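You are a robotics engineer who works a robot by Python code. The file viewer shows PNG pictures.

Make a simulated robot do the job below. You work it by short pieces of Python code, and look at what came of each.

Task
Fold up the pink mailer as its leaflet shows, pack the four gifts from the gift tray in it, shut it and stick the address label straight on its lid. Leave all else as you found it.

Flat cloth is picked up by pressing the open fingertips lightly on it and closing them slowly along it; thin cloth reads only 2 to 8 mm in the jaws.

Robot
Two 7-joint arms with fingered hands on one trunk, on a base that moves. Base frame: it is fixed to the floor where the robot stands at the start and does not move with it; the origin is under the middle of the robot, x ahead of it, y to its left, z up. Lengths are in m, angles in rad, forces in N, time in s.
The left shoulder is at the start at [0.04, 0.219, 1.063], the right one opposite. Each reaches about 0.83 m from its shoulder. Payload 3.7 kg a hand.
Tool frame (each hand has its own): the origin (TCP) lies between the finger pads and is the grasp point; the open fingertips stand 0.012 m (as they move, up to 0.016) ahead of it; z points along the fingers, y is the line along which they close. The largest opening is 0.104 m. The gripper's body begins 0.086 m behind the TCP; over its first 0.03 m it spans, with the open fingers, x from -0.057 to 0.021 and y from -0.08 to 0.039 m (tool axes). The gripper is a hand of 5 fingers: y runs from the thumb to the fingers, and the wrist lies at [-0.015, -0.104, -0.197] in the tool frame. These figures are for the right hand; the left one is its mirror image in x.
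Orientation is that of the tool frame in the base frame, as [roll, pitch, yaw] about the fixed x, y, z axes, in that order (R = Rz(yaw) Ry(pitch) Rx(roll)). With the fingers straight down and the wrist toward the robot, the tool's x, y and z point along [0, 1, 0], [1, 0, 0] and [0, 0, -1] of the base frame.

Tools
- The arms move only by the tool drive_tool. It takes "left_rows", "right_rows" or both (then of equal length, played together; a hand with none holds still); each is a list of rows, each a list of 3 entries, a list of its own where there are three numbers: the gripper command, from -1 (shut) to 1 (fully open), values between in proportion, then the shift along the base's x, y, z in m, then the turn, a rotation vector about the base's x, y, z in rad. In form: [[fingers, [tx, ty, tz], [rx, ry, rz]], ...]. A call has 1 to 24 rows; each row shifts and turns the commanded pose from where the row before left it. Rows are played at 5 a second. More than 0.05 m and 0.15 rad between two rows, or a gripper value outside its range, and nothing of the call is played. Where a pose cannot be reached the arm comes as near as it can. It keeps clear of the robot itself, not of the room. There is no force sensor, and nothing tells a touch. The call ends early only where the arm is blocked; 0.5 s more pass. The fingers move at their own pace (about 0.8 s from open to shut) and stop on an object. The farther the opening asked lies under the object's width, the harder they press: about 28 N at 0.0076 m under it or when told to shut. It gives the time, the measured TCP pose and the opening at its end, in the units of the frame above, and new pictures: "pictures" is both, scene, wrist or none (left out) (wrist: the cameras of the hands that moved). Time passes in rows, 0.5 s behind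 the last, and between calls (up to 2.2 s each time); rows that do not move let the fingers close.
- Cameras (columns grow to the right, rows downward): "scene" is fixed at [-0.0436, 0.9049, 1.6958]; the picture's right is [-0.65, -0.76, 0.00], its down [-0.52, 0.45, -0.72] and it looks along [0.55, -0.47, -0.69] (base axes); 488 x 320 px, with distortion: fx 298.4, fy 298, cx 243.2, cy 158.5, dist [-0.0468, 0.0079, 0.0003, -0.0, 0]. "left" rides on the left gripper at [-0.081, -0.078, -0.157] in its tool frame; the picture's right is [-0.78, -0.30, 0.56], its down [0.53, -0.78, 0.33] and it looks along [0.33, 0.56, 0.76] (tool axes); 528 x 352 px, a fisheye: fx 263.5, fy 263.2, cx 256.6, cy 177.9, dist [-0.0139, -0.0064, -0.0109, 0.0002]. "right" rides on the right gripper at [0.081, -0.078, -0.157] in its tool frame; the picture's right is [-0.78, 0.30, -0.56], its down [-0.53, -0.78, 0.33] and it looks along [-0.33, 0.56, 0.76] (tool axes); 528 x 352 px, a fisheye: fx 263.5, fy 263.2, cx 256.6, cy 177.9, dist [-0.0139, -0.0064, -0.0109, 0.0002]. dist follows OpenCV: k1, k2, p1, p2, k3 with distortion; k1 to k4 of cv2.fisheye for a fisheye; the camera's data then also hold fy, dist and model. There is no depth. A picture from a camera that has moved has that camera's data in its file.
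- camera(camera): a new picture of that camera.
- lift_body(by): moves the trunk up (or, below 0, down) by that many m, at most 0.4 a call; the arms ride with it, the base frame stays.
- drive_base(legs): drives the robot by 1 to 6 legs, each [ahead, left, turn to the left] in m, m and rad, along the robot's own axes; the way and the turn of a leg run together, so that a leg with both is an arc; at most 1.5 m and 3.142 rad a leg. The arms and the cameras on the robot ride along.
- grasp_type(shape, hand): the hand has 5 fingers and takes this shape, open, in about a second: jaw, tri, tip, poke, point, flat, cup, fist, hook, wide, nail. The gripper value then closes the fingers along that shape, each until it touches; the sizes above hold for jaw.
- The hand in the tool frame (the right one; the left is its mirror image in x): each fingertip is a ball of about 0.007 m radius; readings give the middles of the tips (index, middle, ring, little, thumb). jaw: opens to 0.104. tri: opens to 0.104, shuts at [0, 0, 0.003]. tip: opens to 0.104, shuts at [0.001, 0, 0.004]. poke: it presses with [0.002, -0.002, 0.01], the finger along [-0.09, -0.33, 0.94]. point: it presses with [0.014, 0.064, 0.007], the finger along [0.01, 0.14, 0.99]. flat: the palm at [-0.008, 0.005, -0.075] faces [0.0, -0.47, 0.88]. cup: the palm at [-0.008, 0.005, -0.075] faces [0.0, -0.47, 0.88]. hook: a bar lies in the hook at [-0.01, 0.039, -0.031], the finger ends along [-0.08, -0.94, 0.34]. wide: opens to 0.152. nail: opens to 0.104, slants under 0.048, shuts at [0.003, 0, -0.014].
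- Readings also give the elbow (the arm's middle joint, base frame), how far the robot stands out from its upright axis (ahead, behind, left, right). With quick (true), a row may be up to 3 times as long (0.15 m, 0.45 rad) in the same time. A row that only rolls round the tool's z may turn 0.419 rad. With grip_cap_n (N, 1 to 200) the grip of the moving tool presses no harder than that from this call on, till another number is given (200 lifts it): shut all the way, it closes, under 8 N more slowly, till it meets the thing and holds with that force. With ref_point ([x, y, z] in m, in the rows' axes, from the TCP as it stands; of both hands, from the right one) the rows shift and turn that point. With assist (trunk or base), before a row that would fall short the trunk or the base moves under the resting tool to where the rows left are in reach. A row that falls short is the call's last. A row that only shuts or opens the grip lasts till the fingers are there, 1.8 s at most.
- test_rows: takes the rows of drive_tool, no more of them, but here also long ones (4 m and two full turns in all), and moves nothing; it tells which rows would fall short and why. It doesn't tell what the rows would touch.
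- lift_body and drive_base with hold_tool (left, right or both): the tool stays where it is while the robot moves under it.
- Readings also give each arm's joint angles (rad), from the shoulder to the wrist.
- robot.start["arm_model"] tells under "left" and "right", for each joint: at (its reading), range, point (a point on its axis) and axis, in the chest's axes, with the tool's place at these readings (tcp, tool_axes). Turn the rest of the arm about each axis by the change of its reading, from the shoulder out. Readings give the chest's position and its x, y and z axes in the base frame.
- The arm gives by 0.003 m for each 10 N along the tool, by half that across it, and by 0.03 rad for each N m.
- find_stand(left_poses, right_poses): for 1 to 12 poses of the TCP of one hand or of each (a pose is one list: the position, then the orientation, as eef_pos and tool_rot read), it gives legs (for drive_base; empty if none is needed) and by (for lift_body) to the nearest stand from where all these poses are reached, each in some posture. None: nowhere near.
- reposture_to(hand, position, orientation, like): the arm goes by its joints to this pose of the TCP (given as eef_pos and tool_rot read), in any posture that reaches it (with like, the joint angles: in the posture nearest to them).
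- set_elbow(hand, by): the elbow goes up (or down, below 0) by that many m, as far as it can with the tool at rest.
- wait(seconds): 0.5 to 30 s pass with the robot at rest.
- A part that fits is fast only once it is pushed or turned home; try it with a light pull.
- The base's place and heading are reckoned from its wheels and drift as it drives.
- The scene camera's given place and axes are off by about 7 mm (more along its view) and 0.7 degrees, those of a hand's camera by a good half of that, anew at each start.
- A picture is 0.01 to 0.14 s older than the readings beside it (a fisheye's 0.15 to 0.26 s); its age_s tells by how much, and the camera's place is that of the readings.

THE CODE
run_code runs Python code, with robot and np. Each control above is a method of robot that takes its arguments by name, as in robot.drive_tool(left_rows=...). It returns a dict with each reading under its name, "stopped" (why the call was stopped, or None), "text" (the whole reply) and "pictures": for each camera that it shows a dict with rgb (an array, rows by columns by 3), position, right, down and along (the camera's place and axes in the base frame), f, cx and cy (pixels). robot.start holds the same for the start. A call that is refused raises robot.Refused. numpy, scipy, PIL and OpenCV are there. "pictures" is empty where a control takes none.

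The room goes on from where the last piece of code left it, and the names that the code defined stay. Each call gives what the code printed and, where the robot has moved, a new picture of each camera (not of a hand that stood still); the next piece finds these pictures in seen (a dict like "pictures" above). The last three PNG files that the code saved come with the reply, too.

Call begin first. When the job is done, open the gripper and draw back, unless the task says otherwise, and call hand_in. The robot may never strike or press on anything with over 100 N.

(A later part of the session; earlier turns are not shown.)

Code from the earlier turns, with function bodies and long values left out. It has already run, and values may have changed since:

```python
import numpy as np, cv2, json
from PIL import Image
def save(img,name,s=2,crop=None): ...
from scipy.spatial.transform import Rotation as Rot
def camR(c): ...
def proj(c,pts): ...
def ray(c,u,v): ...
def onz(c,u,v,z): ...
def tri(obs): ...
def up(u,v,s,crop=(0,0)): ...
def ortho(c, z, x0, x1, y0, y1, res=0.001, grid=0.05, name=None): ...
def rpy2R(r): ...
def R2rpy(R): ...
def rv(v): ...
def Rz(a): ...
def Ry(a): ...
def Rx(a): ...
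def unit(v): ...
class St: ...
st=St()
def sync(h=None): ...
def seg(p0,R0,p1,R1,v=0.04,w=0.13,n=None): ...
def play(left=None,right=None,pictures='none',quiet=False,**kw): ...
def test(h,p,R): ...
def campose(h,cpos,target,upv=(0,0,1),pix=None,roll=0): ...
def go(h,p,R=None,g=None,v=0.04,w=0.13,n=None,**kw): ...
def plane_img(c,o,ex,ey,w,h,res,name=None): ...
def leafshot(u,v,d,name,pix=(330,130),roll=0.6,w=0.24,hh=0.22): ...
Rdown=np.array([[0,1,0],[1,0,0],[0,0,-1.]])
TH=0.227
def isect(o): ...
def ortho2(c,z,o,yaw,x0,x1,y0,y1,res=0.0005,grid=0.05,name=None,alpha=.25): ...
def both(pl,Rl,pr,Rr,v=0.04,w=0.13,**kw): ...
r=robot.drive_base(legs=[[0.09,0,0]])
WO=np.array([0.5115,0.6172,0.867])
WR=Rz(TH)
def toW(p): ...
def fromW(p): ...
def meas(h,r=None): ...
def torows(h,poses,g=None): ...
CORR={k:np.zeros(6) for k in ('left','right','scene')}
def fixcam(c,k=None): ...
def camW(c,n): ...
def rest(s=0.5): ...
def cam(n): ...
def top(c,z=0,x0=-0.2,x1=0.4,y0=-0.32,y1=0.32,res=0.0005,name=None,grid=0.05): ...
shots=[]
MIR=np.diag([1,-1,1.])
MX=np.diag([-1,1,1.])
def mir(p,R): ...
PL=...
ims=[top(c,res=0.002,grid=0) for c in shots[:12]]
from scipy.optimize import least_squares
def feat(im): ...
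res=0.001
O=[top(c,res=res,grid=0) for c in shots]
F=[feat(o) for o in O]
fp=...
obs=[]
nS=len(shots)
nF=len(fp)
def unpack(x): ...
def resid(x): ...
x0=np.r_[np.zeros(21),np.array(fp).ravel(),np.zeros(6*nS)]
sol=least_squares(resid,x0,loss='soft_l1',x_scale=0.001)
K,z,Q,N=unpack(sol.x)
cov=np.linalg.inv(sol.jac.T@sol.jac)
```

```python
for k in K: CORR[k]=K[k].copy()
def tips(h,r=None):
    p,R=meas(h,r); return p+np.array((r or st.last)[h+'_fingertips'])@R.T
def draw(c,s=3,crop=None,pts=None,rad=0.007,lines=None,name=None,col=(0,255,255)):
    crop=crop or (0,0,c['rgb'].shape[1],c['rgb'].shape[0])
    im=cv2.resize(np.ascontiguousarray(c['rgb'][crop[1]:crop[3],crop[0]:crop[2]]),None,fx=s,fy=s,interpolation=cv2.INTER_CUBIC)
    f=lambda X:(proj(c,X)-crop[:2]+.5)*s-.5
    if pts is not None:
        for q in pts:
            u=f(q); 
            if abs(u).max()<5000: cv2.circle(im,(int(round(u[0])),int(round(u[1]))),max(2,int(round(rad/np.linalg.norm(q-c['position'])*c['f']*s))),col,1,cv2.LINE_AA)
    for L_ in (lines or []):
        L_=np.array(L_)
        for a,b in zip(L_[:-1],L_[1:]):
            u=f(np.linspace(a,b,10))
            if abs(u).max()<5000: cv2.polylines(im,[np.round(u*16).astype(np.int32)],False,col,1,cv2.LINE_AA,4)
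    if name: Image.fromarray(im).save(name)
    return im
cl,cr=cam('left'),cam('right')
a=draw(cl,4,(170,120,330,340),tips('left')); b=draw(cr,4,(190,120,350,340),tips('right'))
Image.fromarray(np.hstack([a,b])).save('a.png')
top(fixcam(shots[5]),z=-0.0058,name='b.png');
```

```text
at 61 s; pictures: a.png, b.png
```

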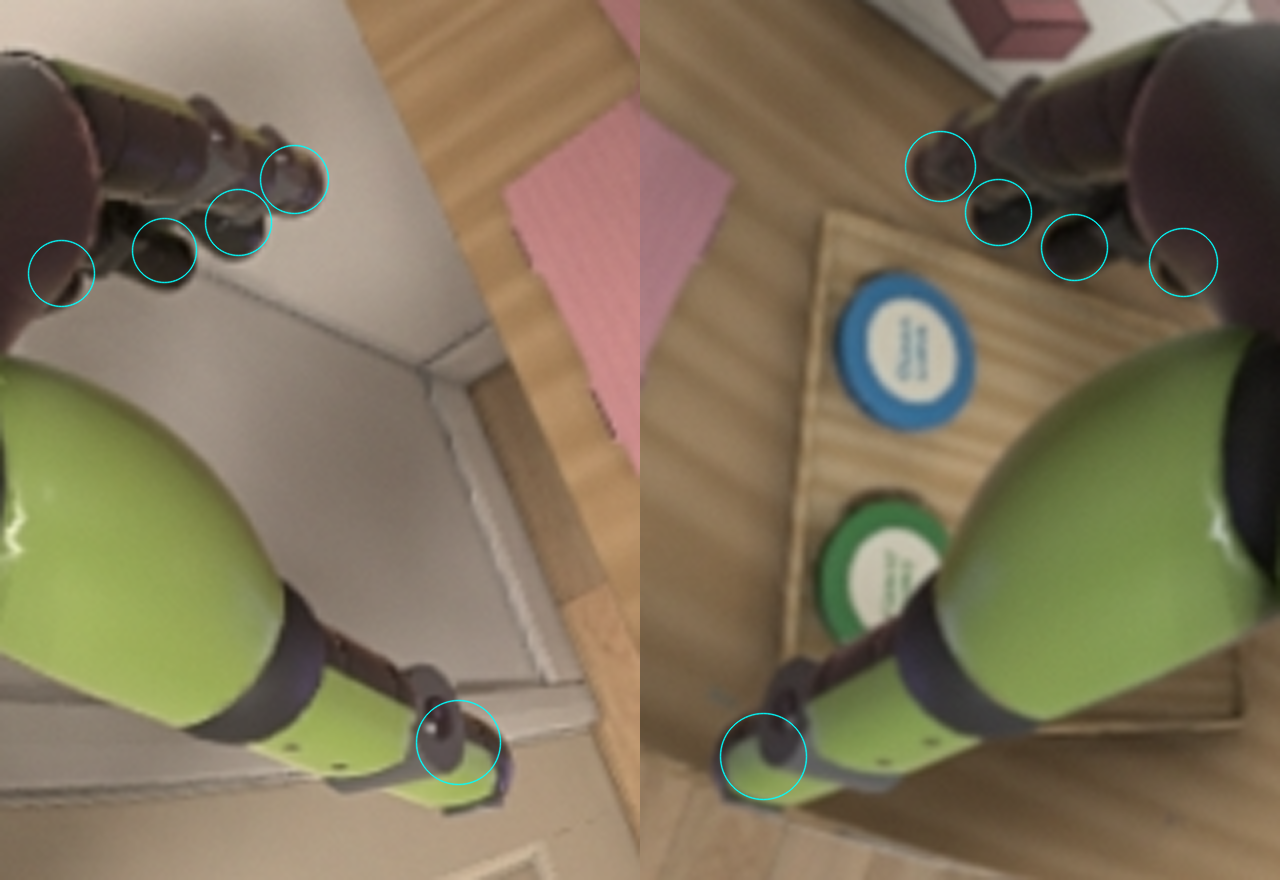

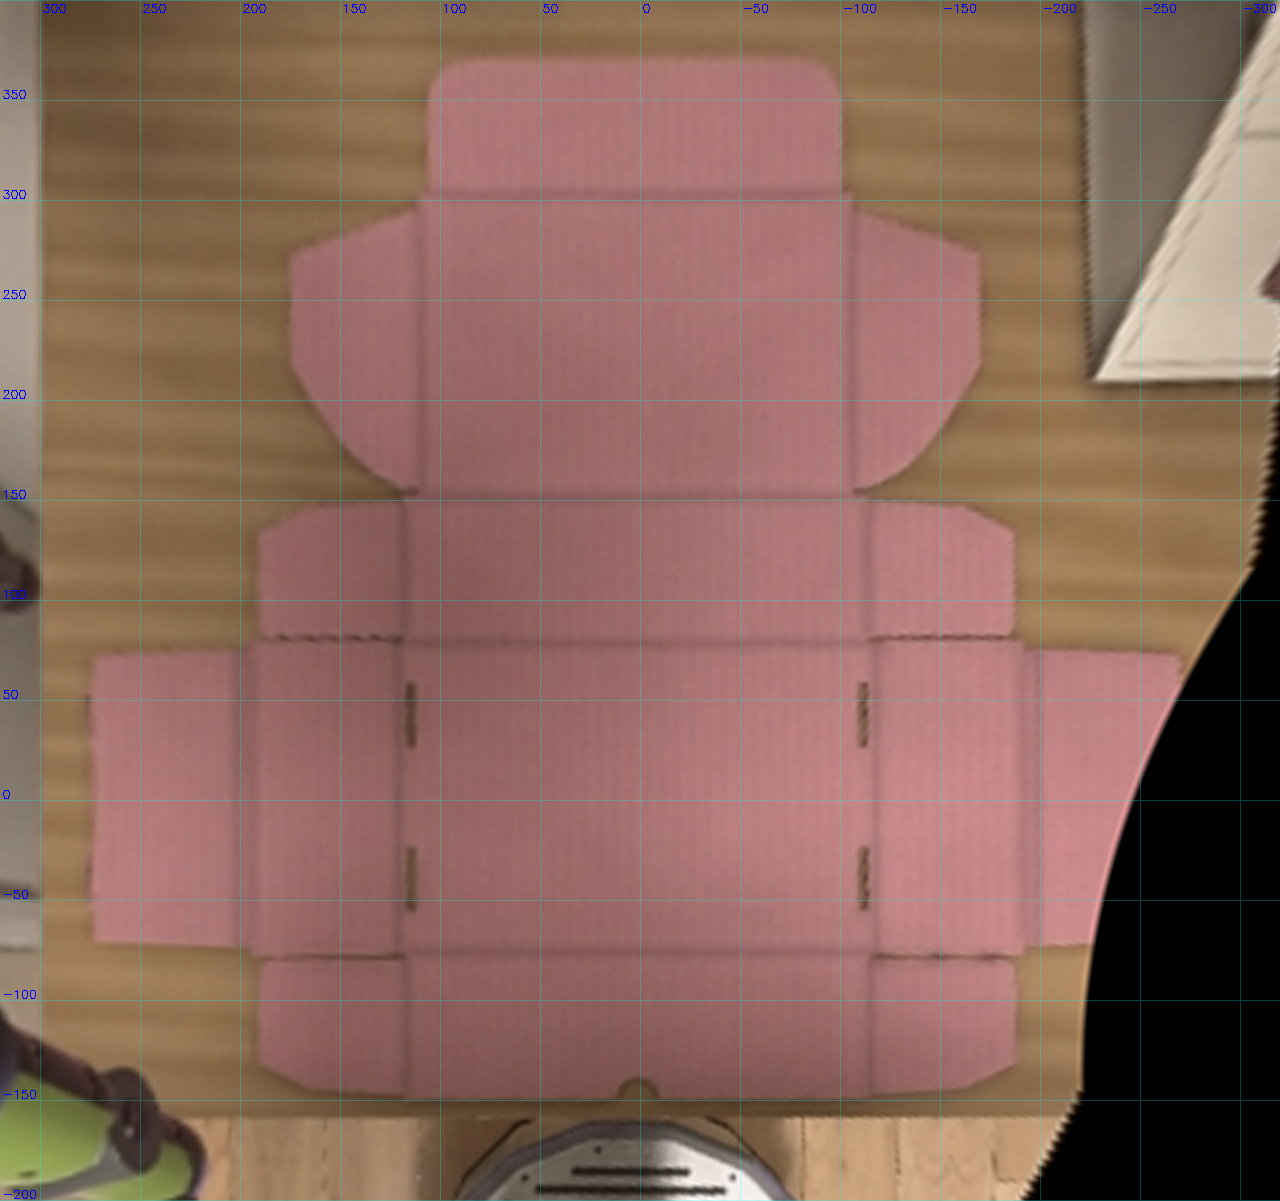

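```python
WO=fromW([0.0015,0.002,-0.007]); sync()   # origin: middle of the blank's floor, on the table top
def shape(h,s):
    r=robot.grasp_type(shape=s,hand=h); st.last=r; st.grip[h]=1.; return r
def grip(h,g,n=4,**kw):
    p,R=st.cmd[h]; return play(**{h:[(p,R,g)]*n},quiet=True,**kw)
go('right',[0.0,-0.12,0.15],Rdown)
for roll in (0.3,0.6,0.9):
  p,R=campose('left',np.array([-0.06,0.14,0.27]),[-0.02,-0.12,0.2],pix=(370,140),roll=roll)
  print(p,R[:,2],test('left',p,R)[:150])
```

```text
right at [ 0.0018 -0.1181  0.1505] err [1.7521 1.8894 0.5   ] rot err 0.003 open 0.1036
[0.0535 0.0045 0.1928] [ 0.0533 -0.713  -0.6992] every row is in reach
left fingertips at the last pose, as now bent (base frame): [[0.589, 0.599, 1.093], [0.604, 0.607, 1.089], [0.617, 0.617, 1.088]
[ 0.061  -0.0018  0.2205] [ 0.1998 -0.6919 -0.6938] every row is in reach
left fingertips at the last pose, as now bent (base frame): [[0.584, 0.589, 1.122], [0.6, 0.595, 1.122], [0.614, 0.605, 1.126], 
[ 0.0599 -0.0096  0.2488] [ 0.3398 -0.6831 -0.6465] every row is in reach
left fingertips at the last pose, as now bent (base frame): [[0.571, 0.577, 1.147], [0.587, 0.582, 1.152], [0.6, 0.589, 1.161],
at 63 s; pictures: scene, right
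```

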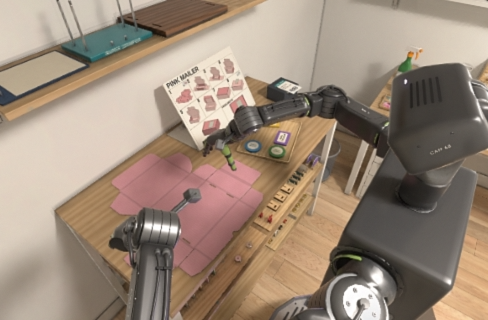

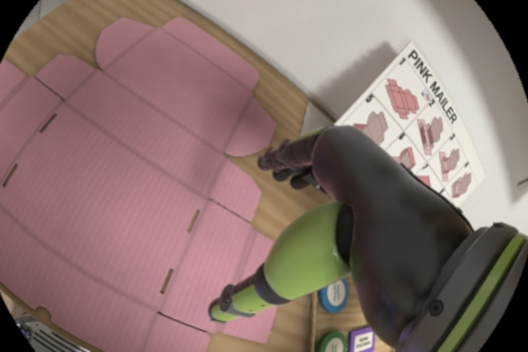

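```python
p,R=campose('left',np.array([-0.04,0.15,0.21]),[-0.01,-0.12,0.19],pix=(370,140),roll=0.5)
t=test('left',p,R); print(p,R,t[:150])
if t.startswith('every'):
    go('left',p,R); print(toW(st.last['left_elbow']))
    ims=[]
    def sideview(c,h='right',lab=''):
        p,R=meas(h); o=p+R@[0.0,-0.14,-0.2]
        im=plane_img(c,o,R[:,1],R[:,2],0.26,0.23,0.0006)
        for q in np.array(st.last[h+'_fingertips']):
            cv2.circle(im,(int((q[1]+0.14)/0.0006),int((q[2]+0.2)/0.0006)),2,(0,255,255),-1)
        cv2.putText(im,lab,(5,20),0,.6,(255,255,0),2); return im
    for s,gs in [('jaw',[1,-1]),('nail',[1,-0.3,-0.7,-1]),('poke',[1]),('point',[1]),('tip',[-1]),('flat',[1]),('hook',[1]),('tri',[-1])]:
        shape('right',s)
        for g in gs:
            if g!=1: grip('right',g)
            rest(); ims.append(sideview(cam('left'),lab='%s %.1f'%(s,g))); print(s,g,st.last['right_opening'],st.last['right_fingertips'])
    Image.fromarray(np.vstack([np.hstack(ims[i:i+4]) for i in (0,4,8)])).save('a.png')
```

```text
[ 0.0744 -0.0026  0.1811] [[ 0.974   0.1824  0.1346]
 [ 0.2128 -0.531  -0.8202]
 [-0.0782  0.8275 -0.556 ]] every row is in reach
left fingertips at the last pose, as now bent (base frame): [[0.598, 0.6, 1.09], [0.614, 0.606, 1.089], [0.628, 0.616, 1.09], [0
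left at [ 0.0759 -0.0036  0.1803] err [ 1.5159 -0.9594 -0.758 ] rot err 0.008 open 0.1038
[-0.2449  0.2798  0.2082]
jaw 1 0.1036 [[0.006, 0.0586, 0.0028], [-0.0105, 0.0588, 0.004], [-0.0281, 0.0592, -0.0008], [-0.0425, 0.0571, -0.02], [-0.0002, -0.0596, 0.0016]]
jaw -1 0.0002 [[0.0062, -0.0002, 0.0028], [-0.0117, 0.003, 0.0033], [-0.0265, 0.0039, -0.0005], [-0.0432, 0.0065, -0.0126], [-0.0008, 0.0031, -0.0012]]
nail 1 0.0948 [[0.0001, 0.0553, 0.0027], [-0.0091, -0.0042, -0.0471], [-0.0248, -0.0072, -0.0557], [-0.0365, -0.0075, -0.0623], [-0.0001, -0.0593, 0.0022]]
nail -0.3 0.0359 [[0.0014, 0.0252, -0.0144], [-0.0091, -0.0042, -0.0471], [-0.0248, -0.0072, -0.0557], [-0.0365, -0.0075, -0.0623], [0.0015, -0.0261, -0.0153]]
nail -0.7 0.0157 [[0.0032, 0.0149, -0.0139], [-0.0091, -0.0042, -0.0471], [-0.0248, -0.0072, -0.0557], [-0.0365, -0.0075, -0.0623], [0.0019, -0.0162, -0.0151]]
nail -1 0.0002 [[0.0027, 0.0034, -0.0144], [-0.0077, -0.0027, -0.0571], [-0.0234, -0.0062, -0.064], [-0.0363, -0.0071, -0.069], [0.0032, -0.0062, -0.0155]]
poke 1 0.0002 [[0.0019, 0.0, 0.0028], [-0.0089, -0.0041, -0.0466], [-0.0245, -0.0073, -0.0561], [-0.0373, -0.0091, -0.0613], [0.0071, -0.0036, -0.0406]]
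point 1 0.0002 [[0.0144, 0.0586, 0.0018], [-0.0104, -0.0071, -0.0574], [-0.0246, -0.0092, -0.0621], [-0.0373, -0.0099, -0.0668], [0.0184, 0.031, -0.0269]]
tip -1 0.0002 [[0.0042, -0.0095, -0.0017], [-0.0096, -0.0026, -0.0544], [-0.0246, -0.0068, -0.0622], [-0.036, -0.0071, -0.0683], [-0.007, 0.0038, -0.0005]]
flat 1 0.096 [[0.0116, 0.0952, -0.0243], [-0.0106, 0.1058, -0.0196], [-0.0327, 0.0975, -0.0235], [-0.0551, 0.075, -0.0362], [0.0401, 0.0576, -0.0475]]
hook 1 0.0399 [[0.0087, 0.0329, -0.0164], [-0.0104, 0.0376, -0.0095], [-0.028, 0.0316, -0.0158], [-0.0472, 0.0213, -0.0298], [0.0487, 0.0491, -0.0412]]
tri -1 0.0001 [[0.0098, 0.0014, 0.0042], [-0.0101, -0.0008, 0.0016], [-0.0251, -0.0051, -0.0642], [-0.0366, -0.0057, -0.07], [0.0006, 0.0007, 0.0004]]
at 101 s; pictures: scene, right, left, a.png
```

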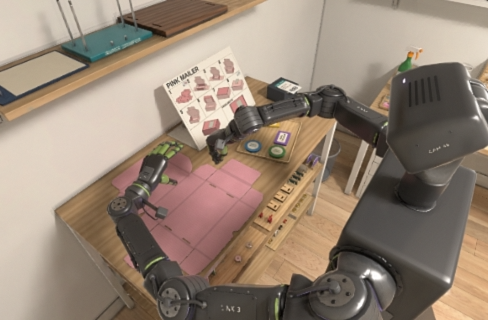

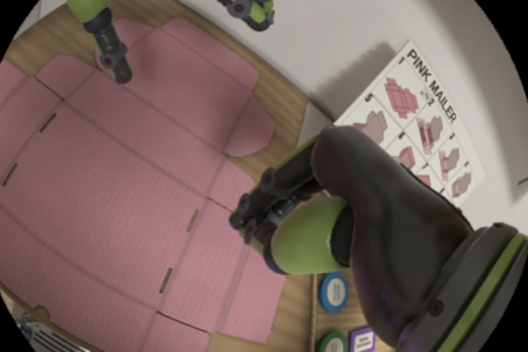

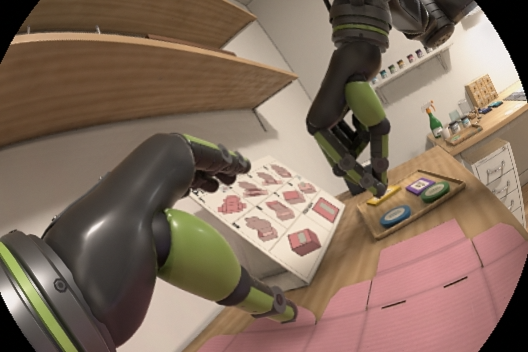

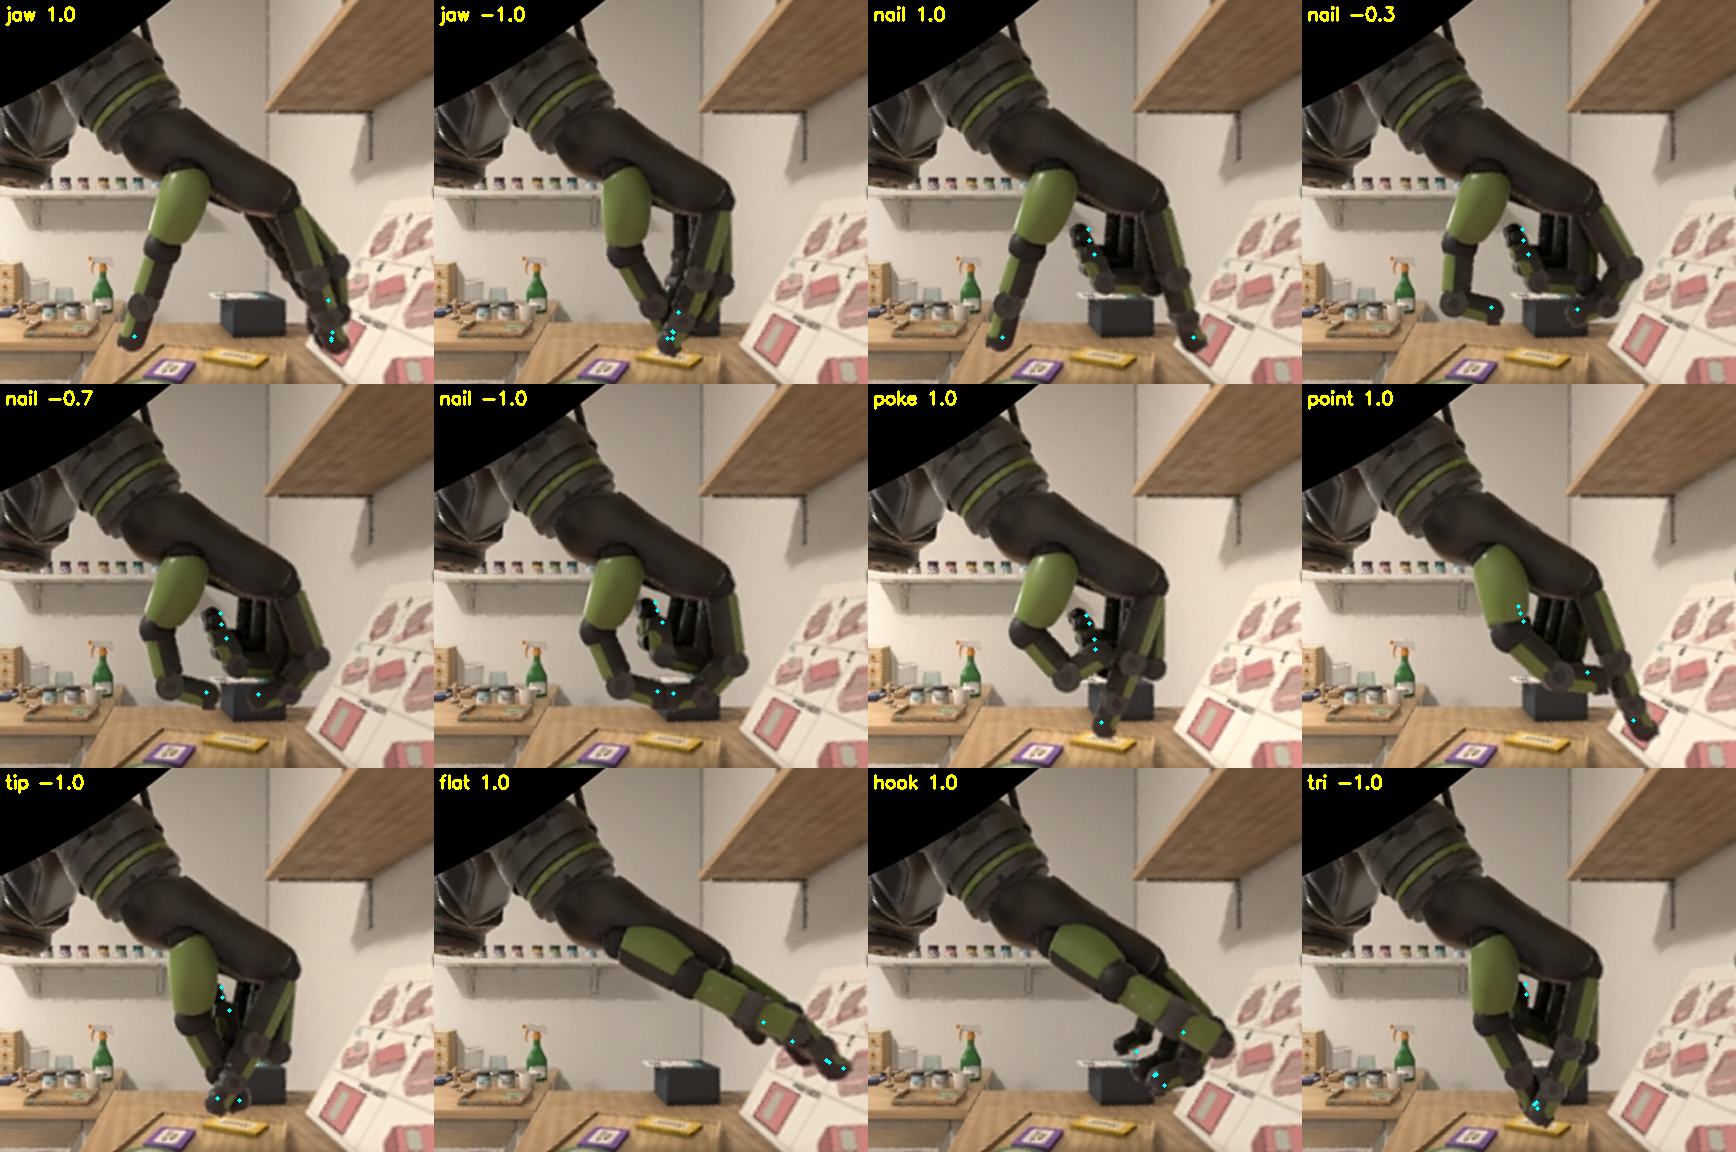

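```python
shape('right','nail')
go('right',[-0.02,-0.07,0.17],Rdown)
ims=[]
def sidezoom(c,h='right',lab=''):
    p,R=meas(h); o=p+R@[0.0,-0.08,-0.07]; rs=0.0003
    im=plane_img(c,o,R[:,1],R[:,2],0.16,0.09,rs)
    for q in np.array(st.last[h+'_fingertips'])[[0,4]]:
        cv2.circle(im,(int((q[1]+0.08)/rs),int((q[2]+0.07)/rs)),int(0.007/rs),(0,255,255),1)
    cv2.putText(im,lab,(5,20),0,.6,(255,255,0),2); return im
for g in [0.8,0.6,0.4,0.25,0.1,0,-0.1,-0.25,-0.5]:
    grip('right',g); rest(); ims.append(sidezoom(cam('left'),lab='%.2f'%g)); print(g,st.last['right_opening'],st.last['right_fingertips'][0],st.last['right_fingertips'][4])
Image.fromarray(np.vstack([np.hstack(ims[i:i+3]) for i in (0,3,6)])).save('a.png')
```

```text
right at [-0.0183 -0.0666  0.1693] err [ 1.735   3.4162 -0.7   ] rot err 0.004 open 0.0933
0.8 0.0951 [-0.0009, 0.0546, 0.0045] [-0.0002, -0.0548, 0.0036]
0.6 0.0857 [-0.0003, 0.048, 0.0045] [-0.0005, -0.0507, 0.0022]
0.4 0.0713 [-0.0004, 0.0433, 0.0048] [-0.0016, -0.0439, 0.0031]
0.25 0.0681 [0.0013, 0.023, -0.0017] [0.0005, -0.0235, 0.0014]
0.1 0.0571 [-0.0007, 0.0355, -0.0074] [-0.0004, -0.0375, -0.0079]
0 0.0518 [0.0007, 0.0335, -0.0104] [0.0002, -0.0337, -0.0121]
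-0.1 0.046 [0.0011, 0.0303, -0.0142] [0.0008, -0.0307, -0.0151]
-0.25 0.04 [0.0021, 0.0257, -0.014] [0.002, -0.0284, -0.0144]
-0.5 0.0253 [0.0027, 0.0197, -0.0145] [0.002, -0.0219, -0.0152]
at 119 s; pictures: scene, right, a.png
```

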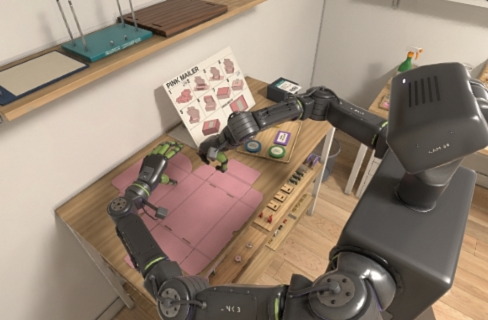

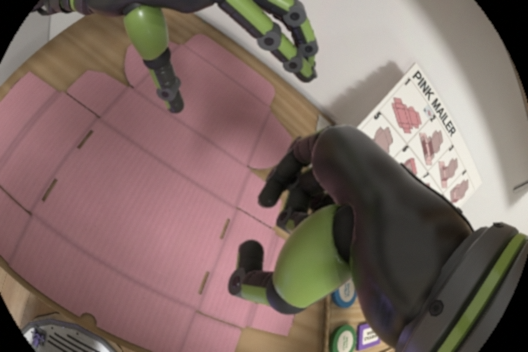

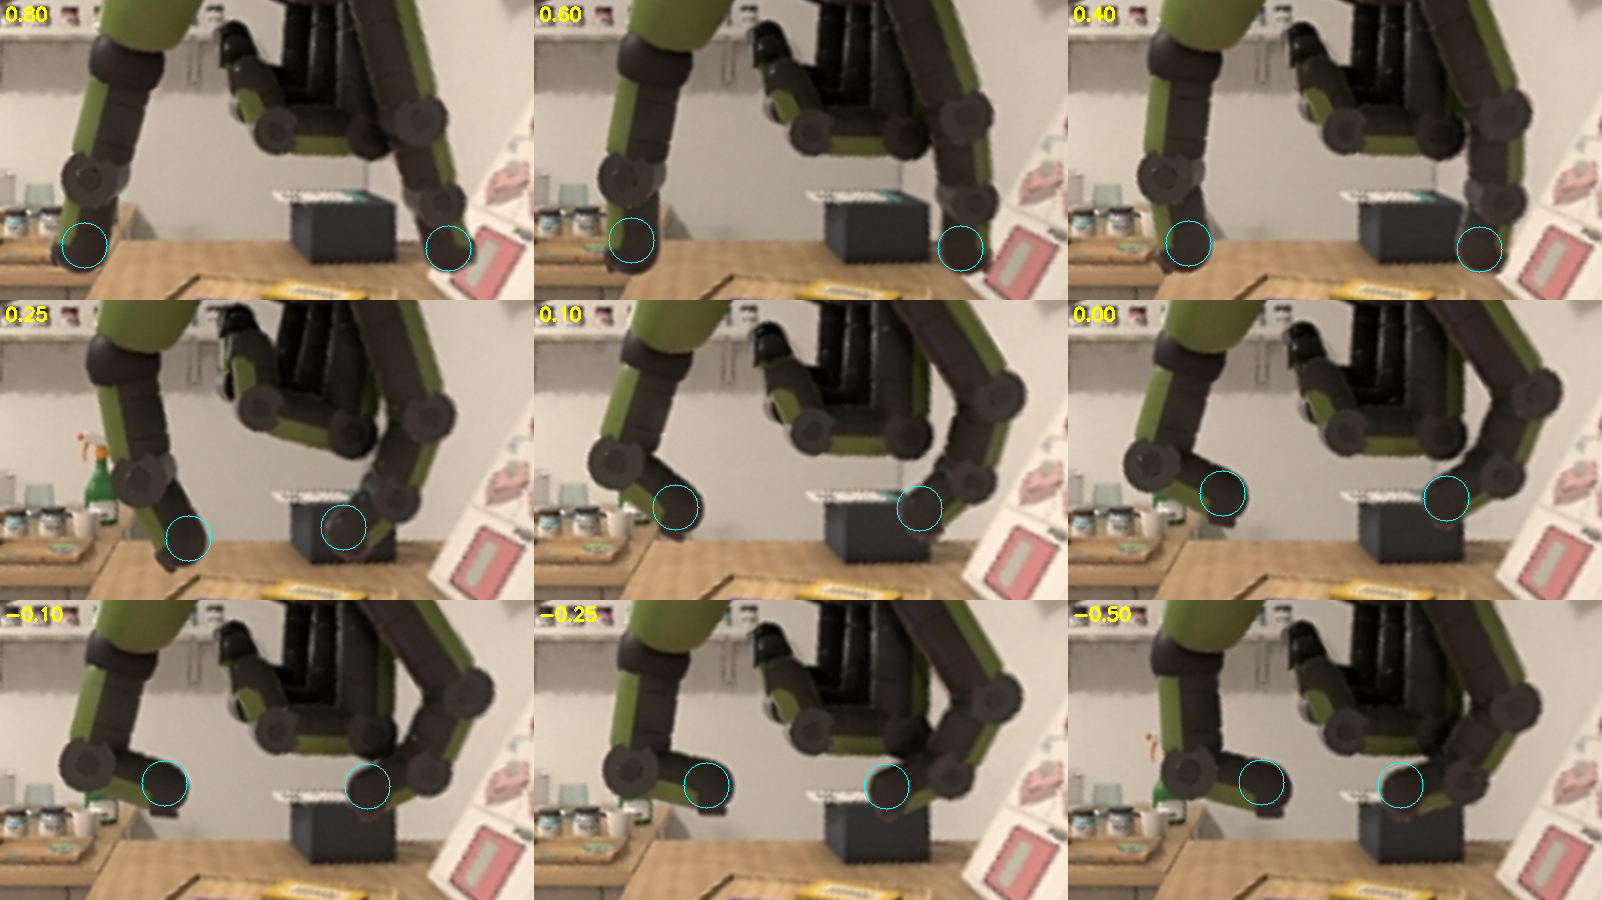

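```python
RL=Rz(-0.8)@Rdown; RR=Rz(0.8)@Rdown
go('right',[-0.02,-0.16,0.15],RR)
go('left',[0.0,0.12,0.15],RL)
shape('left','poke'); shape('right','poke')
both([0.0,0.08,0.03],RL,[0.0,-0.08,0.03],RR,v=0.02)
rest()
for z in [0.02,0.016,0.014,0.012,0.011,0.010,0.009,0.008,0.007]:
    both([0.0,0.08,z],RL,[0.0,-0.08,z],RR,quiet=True); rest()
    print(z,[ (round(meas(h)[0][2]*1000,1),(tips(h)[0]*1000).round(1),st.last[h+'_fingertips'][0]) for h in ('left','right')])
```

```text
right at [-0.0172 -0.1572  0.1507] err [2.7586 2.7602 0.7   ] rot err 0.009 open 0.0254
left at [-0.0005  0.1195  0.1482] err [-0.5312 -0.5011 -1.8   ] rot err 0.005 open 0.1038
left at [-0.0021  0.0783  0.0299] err [-2.1434 -1.695  -0.1   ] rot err 0.006 open 0.0
right at [ 0.0026 -0.079   0.0309] err [2.577  1.0073 0.9   ] rot err 0.004 open 0.0
0.02 [(np.float64(20.4), array([-2.1, 77.6, 17.4]), [-0.0018, 0.001, 0.003]), (np.float64(21.3), array([  0.8, -76.3,  18.3]), [0.0024, 0.0007, 0.003])]
0.016 [(np.float64(16.3), array([-1.3, 76.2, 13.3]), [-0.0018, 0.001, 0.003]), (np.float64(16.8), array([  0.7, -75.1,  13.8]), [0.0024, 0.0007, 0.003])]
0.014 [(np.float64(14.8), array([ 0.1, 75.2, 11.8]), [-0.0018, 0.001, 0.003]), (np.float64(14.7), array([  0.9, -75.5,  11.7]), [0.0024, 0.0007, 0.003])]
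0.012 [(np.float64(13.3), array([-2.2, 75.9, 10.1]), [-0.002, 0.0004, 0.0032]), (np.float64(14.9), array([  1. , -75.6,  12. ]), [0.0022, 0.001, 0.0029])]
0.011 [(np.float64(13.4), array([-1.8, 77.7, 11.4]), [-0.0013, 0.0002, 0.002]), (np.float64(14.7), array([  0.8, -75.8,  11.3]), [0.0023, 0.0001, 0.0034])]
0.01 [(np.float64(13.4), array([-2. , 76.3, 10.8]), [-0.0022, 0.001, 0.0026]), (np.float64(14.7), array([  0.8, -75.8,  11.3]), [0.0023, 0.0001, 0.0034])]
0.009 [(np.float64(13.3), array([-2.7, 76.2, 10.4]), [-0.0028, 0.0005, 0.0029]), (np.float64(13.8), array([  1.9, -74.6,  11.6]), [0.0014, 0.0002, 0.0022])]
0.008 [(np.float64(13.3), array([-2.3, 75.9, 11.1]), [-0.0031, -0.0015, 0.0022]), (np.float64(10.3), array([ -3.9, -79.8,  10.4]), [0.0026, -0.006, -0.0001])]
0.007 [(np.float64(12.4), array([-4.3, 76.2, 10.2]), [-0.0031, -0.0015, 0.0022]), (np.float64(10.2), array([ -4.6, -78.9,   9.9]), [0.0038, -0.0061, 0.0003])]
at 140 s; pictures: scene, right, left
```

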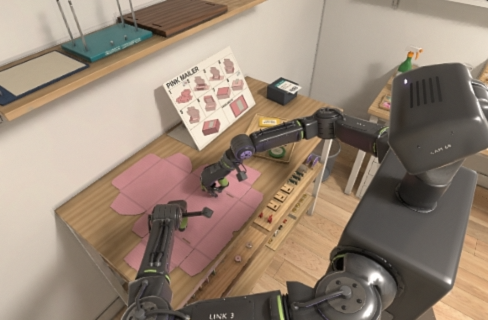

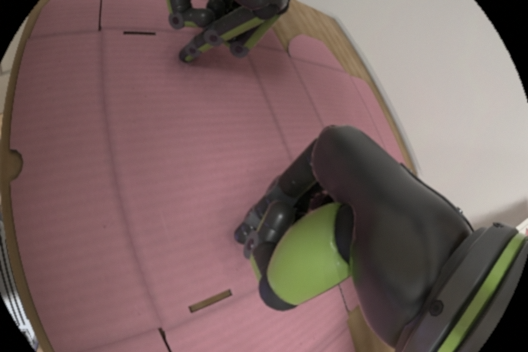

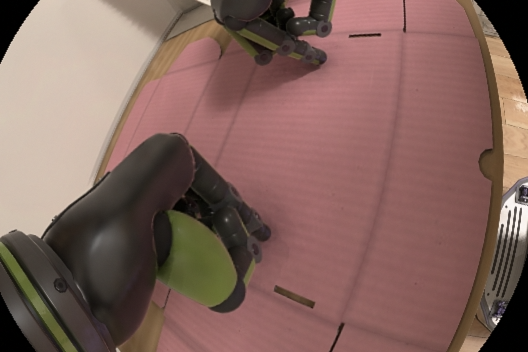

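```python
both([0.0,0.08,0.02],RL,[0.0,-0.08,0.02],RR,quiet=True)
both([0.0,0.08,0.0105],RL,[0.0,-0.08,0.0115],RR,v=0.003,quiet=True)
both([-0.042,0.08,0.0105],RL,[-0.042,-0.08,0.0115],RR,v=0.004)
print(tips('left')[0],tips('right')[0])
both([-0.042,0.09,0.06],RL,[-0.042,-0.09,0.06],RR,v=0.015)
both([-0.08,0.14,0.14],RL,[-0.08,-0.14,0.14],RR); rest()
cl,cr=cam('left'),cam('right')
Image.fromarray(np.hstack([top(c,0.002,-0.22,0.36,res=0.0008) for c in (cl,cr)])).save('a.png')
```

```text
left at [-0.0426  0.0783  0.0133] err [-0.5807 -1.6944  2.8   ] rot err 0.002 open 0.0
right at [-0.0392 -0.0769  0.0132] err [2.7685 3.0694 1.7   ] rot err 0.001 open 0.0
[-0.0441  0.0771  0.0094] [-0.0426 -0.0765  0.0118]
left at [-0.0434  0.0874  0.0621] err [-1.4483 -2.5649  2.1   ] rot err 0.006 open 0.0
right at [-0.0404 -0.0868  0.0606] err [1.6122 3.1758 0.6   ] rot err 0.003 open 0.0
left at [-0.0805  0.1379  0.1415] err [-0.5475 -2.1215  1.5   ] rot err 0.006 open 0.0
right at [-0.0766 -0.1358  0.1383] err [ 3.355   4.1787 -1.7   ] rot err 0.004 open 0.0
at 148 s; pictures: scene, right, left, a.png
```

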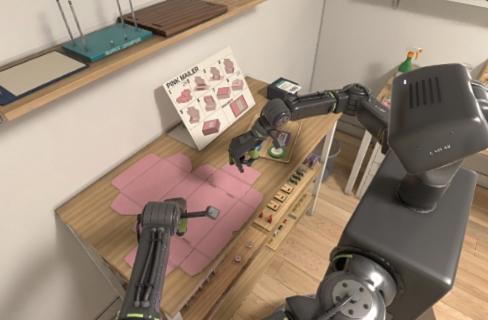

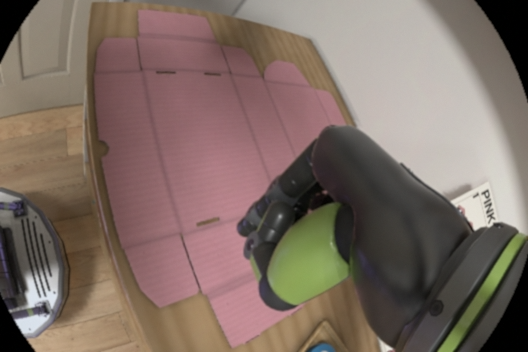

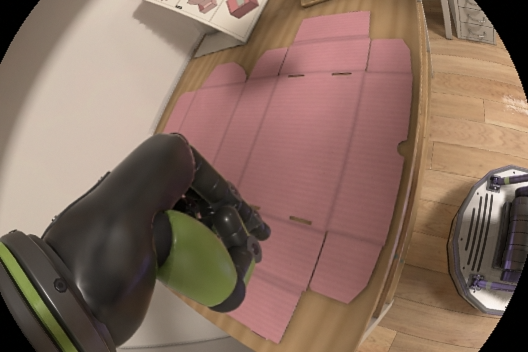

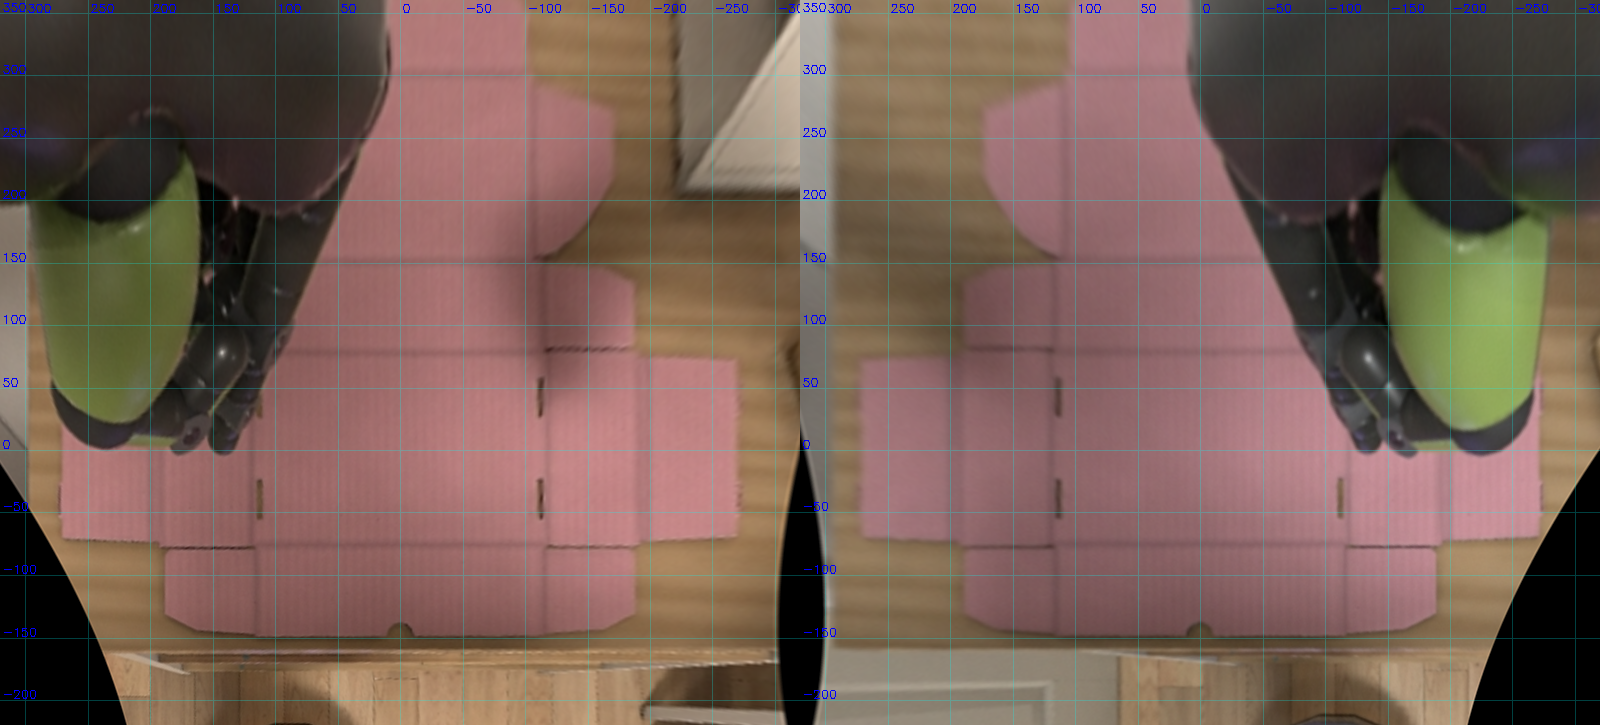

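```python
def at(X,R,t): return np.array(X,float)-R@np.array(t,float)
both([-0.1,0.17,0.12],RL,[-0.1,-0.17,0.12],RR,quiet=True)
shape('left','flat'); shape('right','flat'); rest()
print(st.last['left_fingertips'],st.last['right_fingertips'])
R1=Rz(-0.5)@Rdown; R2=Rz(0.5)@Rdown
tl=[0.0106,0.1058,-0.0196]; tr=[-0.0106,0.1058,-0.0196]
def flats(x,y,z,**kw): return both(at([x,y,z],R1,tl),R1,at([x,-y,z],R2,tr),R2,**kw)
flats(0.03,0.075,0.04,v=0.025); rest()
for z in [0.02,0.014,0.011,0.008,0.005,0.002]:
    flats(0.03,0.075,z,quiet=True,v=0.01); rest()
    print(z,[ (((meas(h)[0]-st.cmd[h][0])*1000).round(1),(tips(h)[:3,2]*1000).round(1)) for h in ('left','right')])
```

```text
[[-0.0113, 0.0937, -0.0215], [0.0111, 0.1058, -0.02], [0.0328, 0.0992, -0.0233], [0.0554, 0.0764, -0.0367], [-0.0408, 0.0557, -0.0471]] [[0.0125, 0.0945, -0.0207], [-0.0103, 0.106, -0.0189], [-0.0327, 0.0979, -0.0236], [-0.0557, 0.0758, -0.036], [0.04, 0.0561, -0.0464]]
left at [-0.0697  0.1137  0.0224] err [-1.7764 -2.7019  2.    ] rot err 0.006 open 0.0
right at [-0.0662 -0.1142  0.0198] err [ 1.7155  2.2065 -0.6   ] rot err 0.008 open 0.0
0.02 [(array([-2. , -2.3,  2.4]), array([24.5, 22.9, 26.5])), (array([1.2, 2.7, 1. ]), array([22.2, 20. , 24.6]))]
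0.014 [(array([-0.7, -3.6,  2. ]), array([18.1, 16.5, 20.1])), (array([1.6, 1.4, 0.1]), array([15.4, 13.2, 17.8]))]
0.011 [(array([-1.7, -4. ,  1.7]), array([14.8, 13.2, 16.8])), (array([2.5, 2.5, 1.5]), array([13.9, 11.7, 16.3]))]
0.008 [(array([-0.6, -2.1,  1.1]), array([11.3,  9.7, 13.3])), (array([2.8, 1.6, 1.2]), array([10.4,  9.5, 13.3]))]
0.005 [(array([-2.1, -2.2,  1.1]), array([ 8.8,  8.8, 10.5])), (array([2.9, 1.6, 2.6]), array([10.6,  9.1, 12.1]))]
0.002 [(array([-1.6, -2.4,  4.7]), array([10.5,  7.9, 11.8])), (array([4.9, 2.4, 4.7]), array([ 9.5,  8.1, 12.2]))]
at 160 s; pictures: scene, right, left
```

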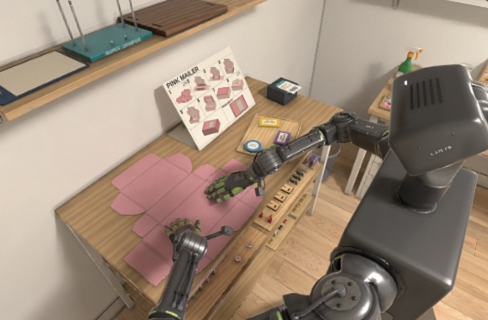

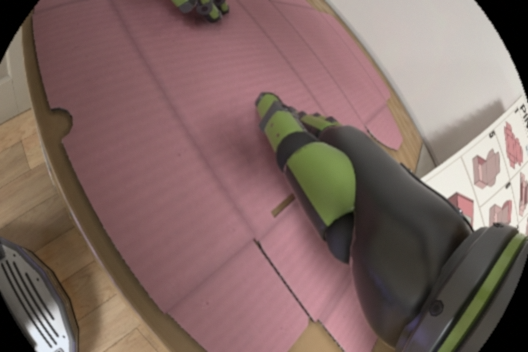

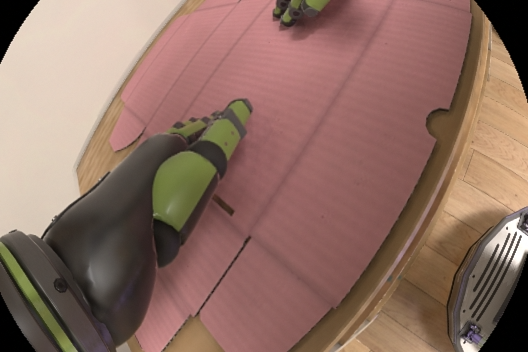

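```python
flats(0.03,0.075,0.003,quiet=True)
flats(-0.012,0.075,0.003,v=0.004); rest()
cl,cr=cam('left'),cam('right')
Image.fromarray(np.hstack([top(c,0.002,-0.22,0.36,res=0.0008) for c in (cl,cr)])).save('a.png')
```

```text
left at [-0.1098  0.116  -0.0126] err [ 0.1091 -0.4153  4.    ] rot err 0.010 open 0.0
right at [-0.1053 -0.1155 -0.0144] err [4.6122 0.8727 2.2   ] rot err 0.018 open 0.0
at 164 s; pictures: scene, right, left, a.png
```

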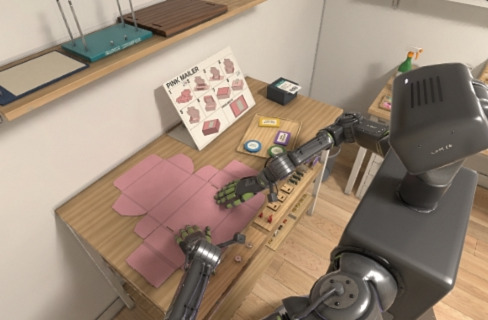

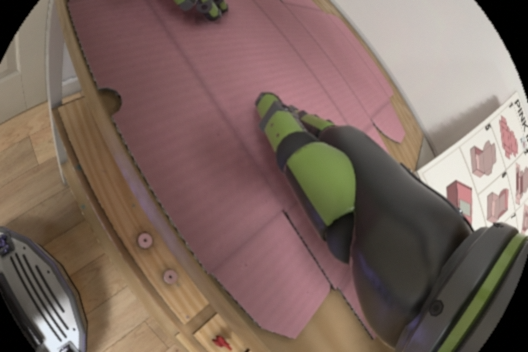

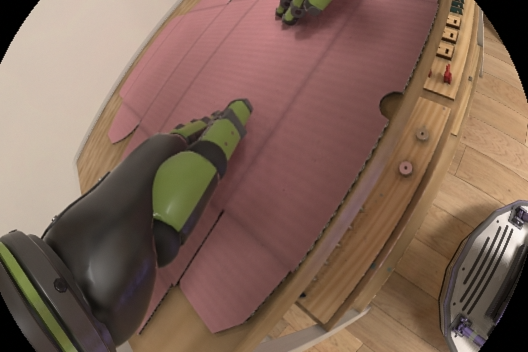

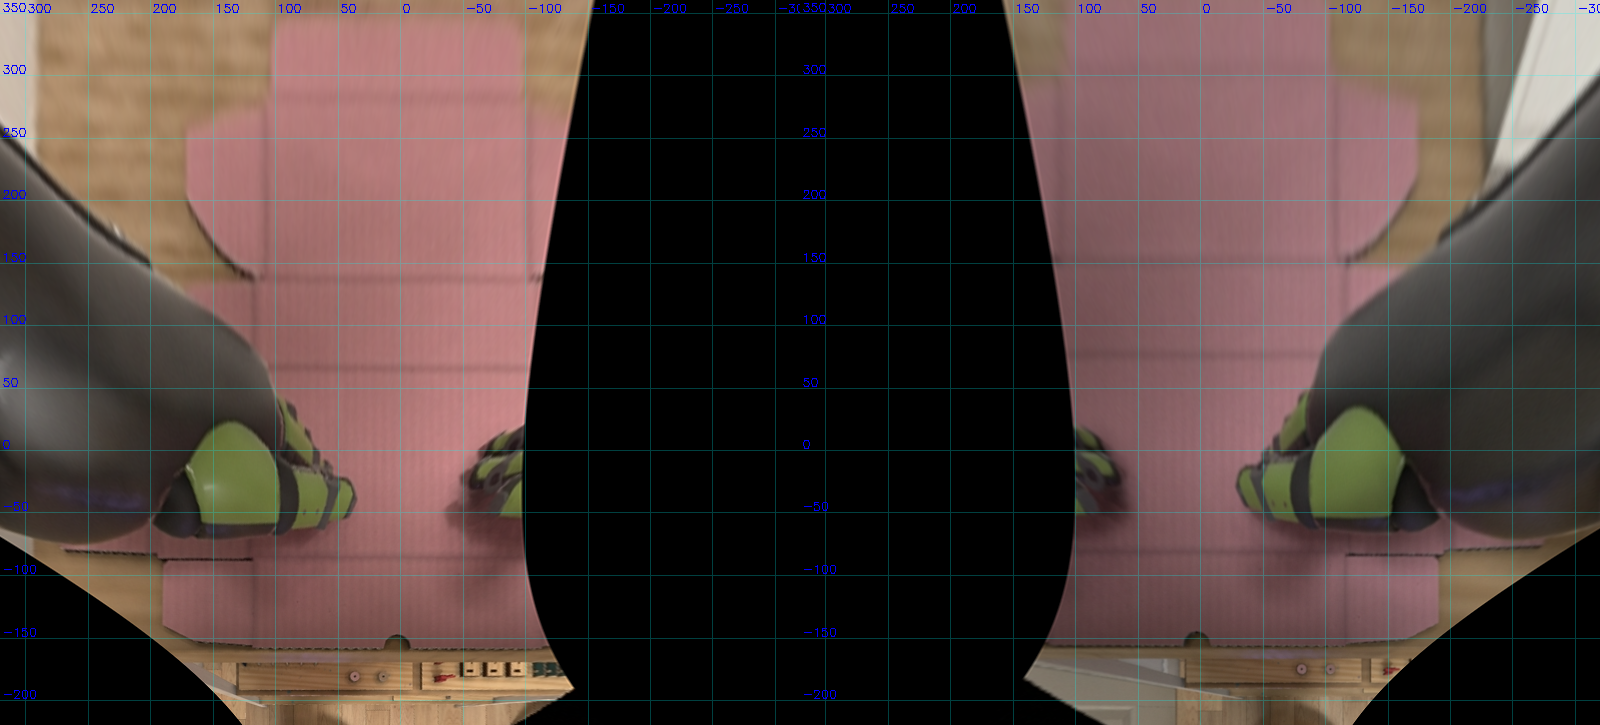

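```python
flats(-0.012,0.09,0.08,v=0.02,quiet=True)
both([-0.08,0.14,0.12],Rz(-0.5)@Rdown,[-0.08,-0.16,0.12],Rz(0.3)@Rdown,quiet=True)
shape('left','poke'); shape('right','nail'); grip('right',0.1,6); rest()
cl,cr=cam('left'),cam('right')
Image.fromarray(np.hstack([top(c,0.002,-0.2,0.2,-0.2,0.2,res=0.0005) for c in (cl,cr)])).save('a.png')
print(st.last['right_fingertips'],st.last['right_opening'])
def trim(h,n=1):
    for i in range(n):
        rest(); p,R=st.cmd[h]; sync(h); go(h,p,R,quiet=True)
    rest(); e=(meas(h)[0]-st.cmd[h][0])*1000; return e.round(1)
RN=Ry(-0.35)@Rdown
print(test('right',at([-0.175,-0.05,0.02],RN,[0,-0.0375,-0.008]),RN)[:200])
print(test('left',[0.03,0.07,0.02],Rz(-1.2)@Rdown)[:200])
```

```text
[[0.0001, 0.0359, -0.0076], [-0.0086, -0.0039, -0.0465], [-0.0254, -0.0069, -0.0555], [-0.0371, -0.0083, -0.0618], [0.0003, -0.0361, -0.0084]] 0.0569
every row is in reach
right fingertips at the last pose, as now bent (base frame): [[0.422, 0.548, 0.905], [0.374, 0.528, 0.929], [0.372, 0.511, 0.935], [0.372, 0.499, 0.941], [0.356, 0.533, 0.881]]
every row is in reach
left fingertips at the last pose, as now bent (base frame): [[0.524, 0.691, 0.879], [0.532, 0.7, 0.929], [0.543, 0.712, 0.937], [0.552, 0.72, 0.944], [0.519, 0.691, 0.923]]
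at 171 s; pictures: scene, right, left, a.png
```

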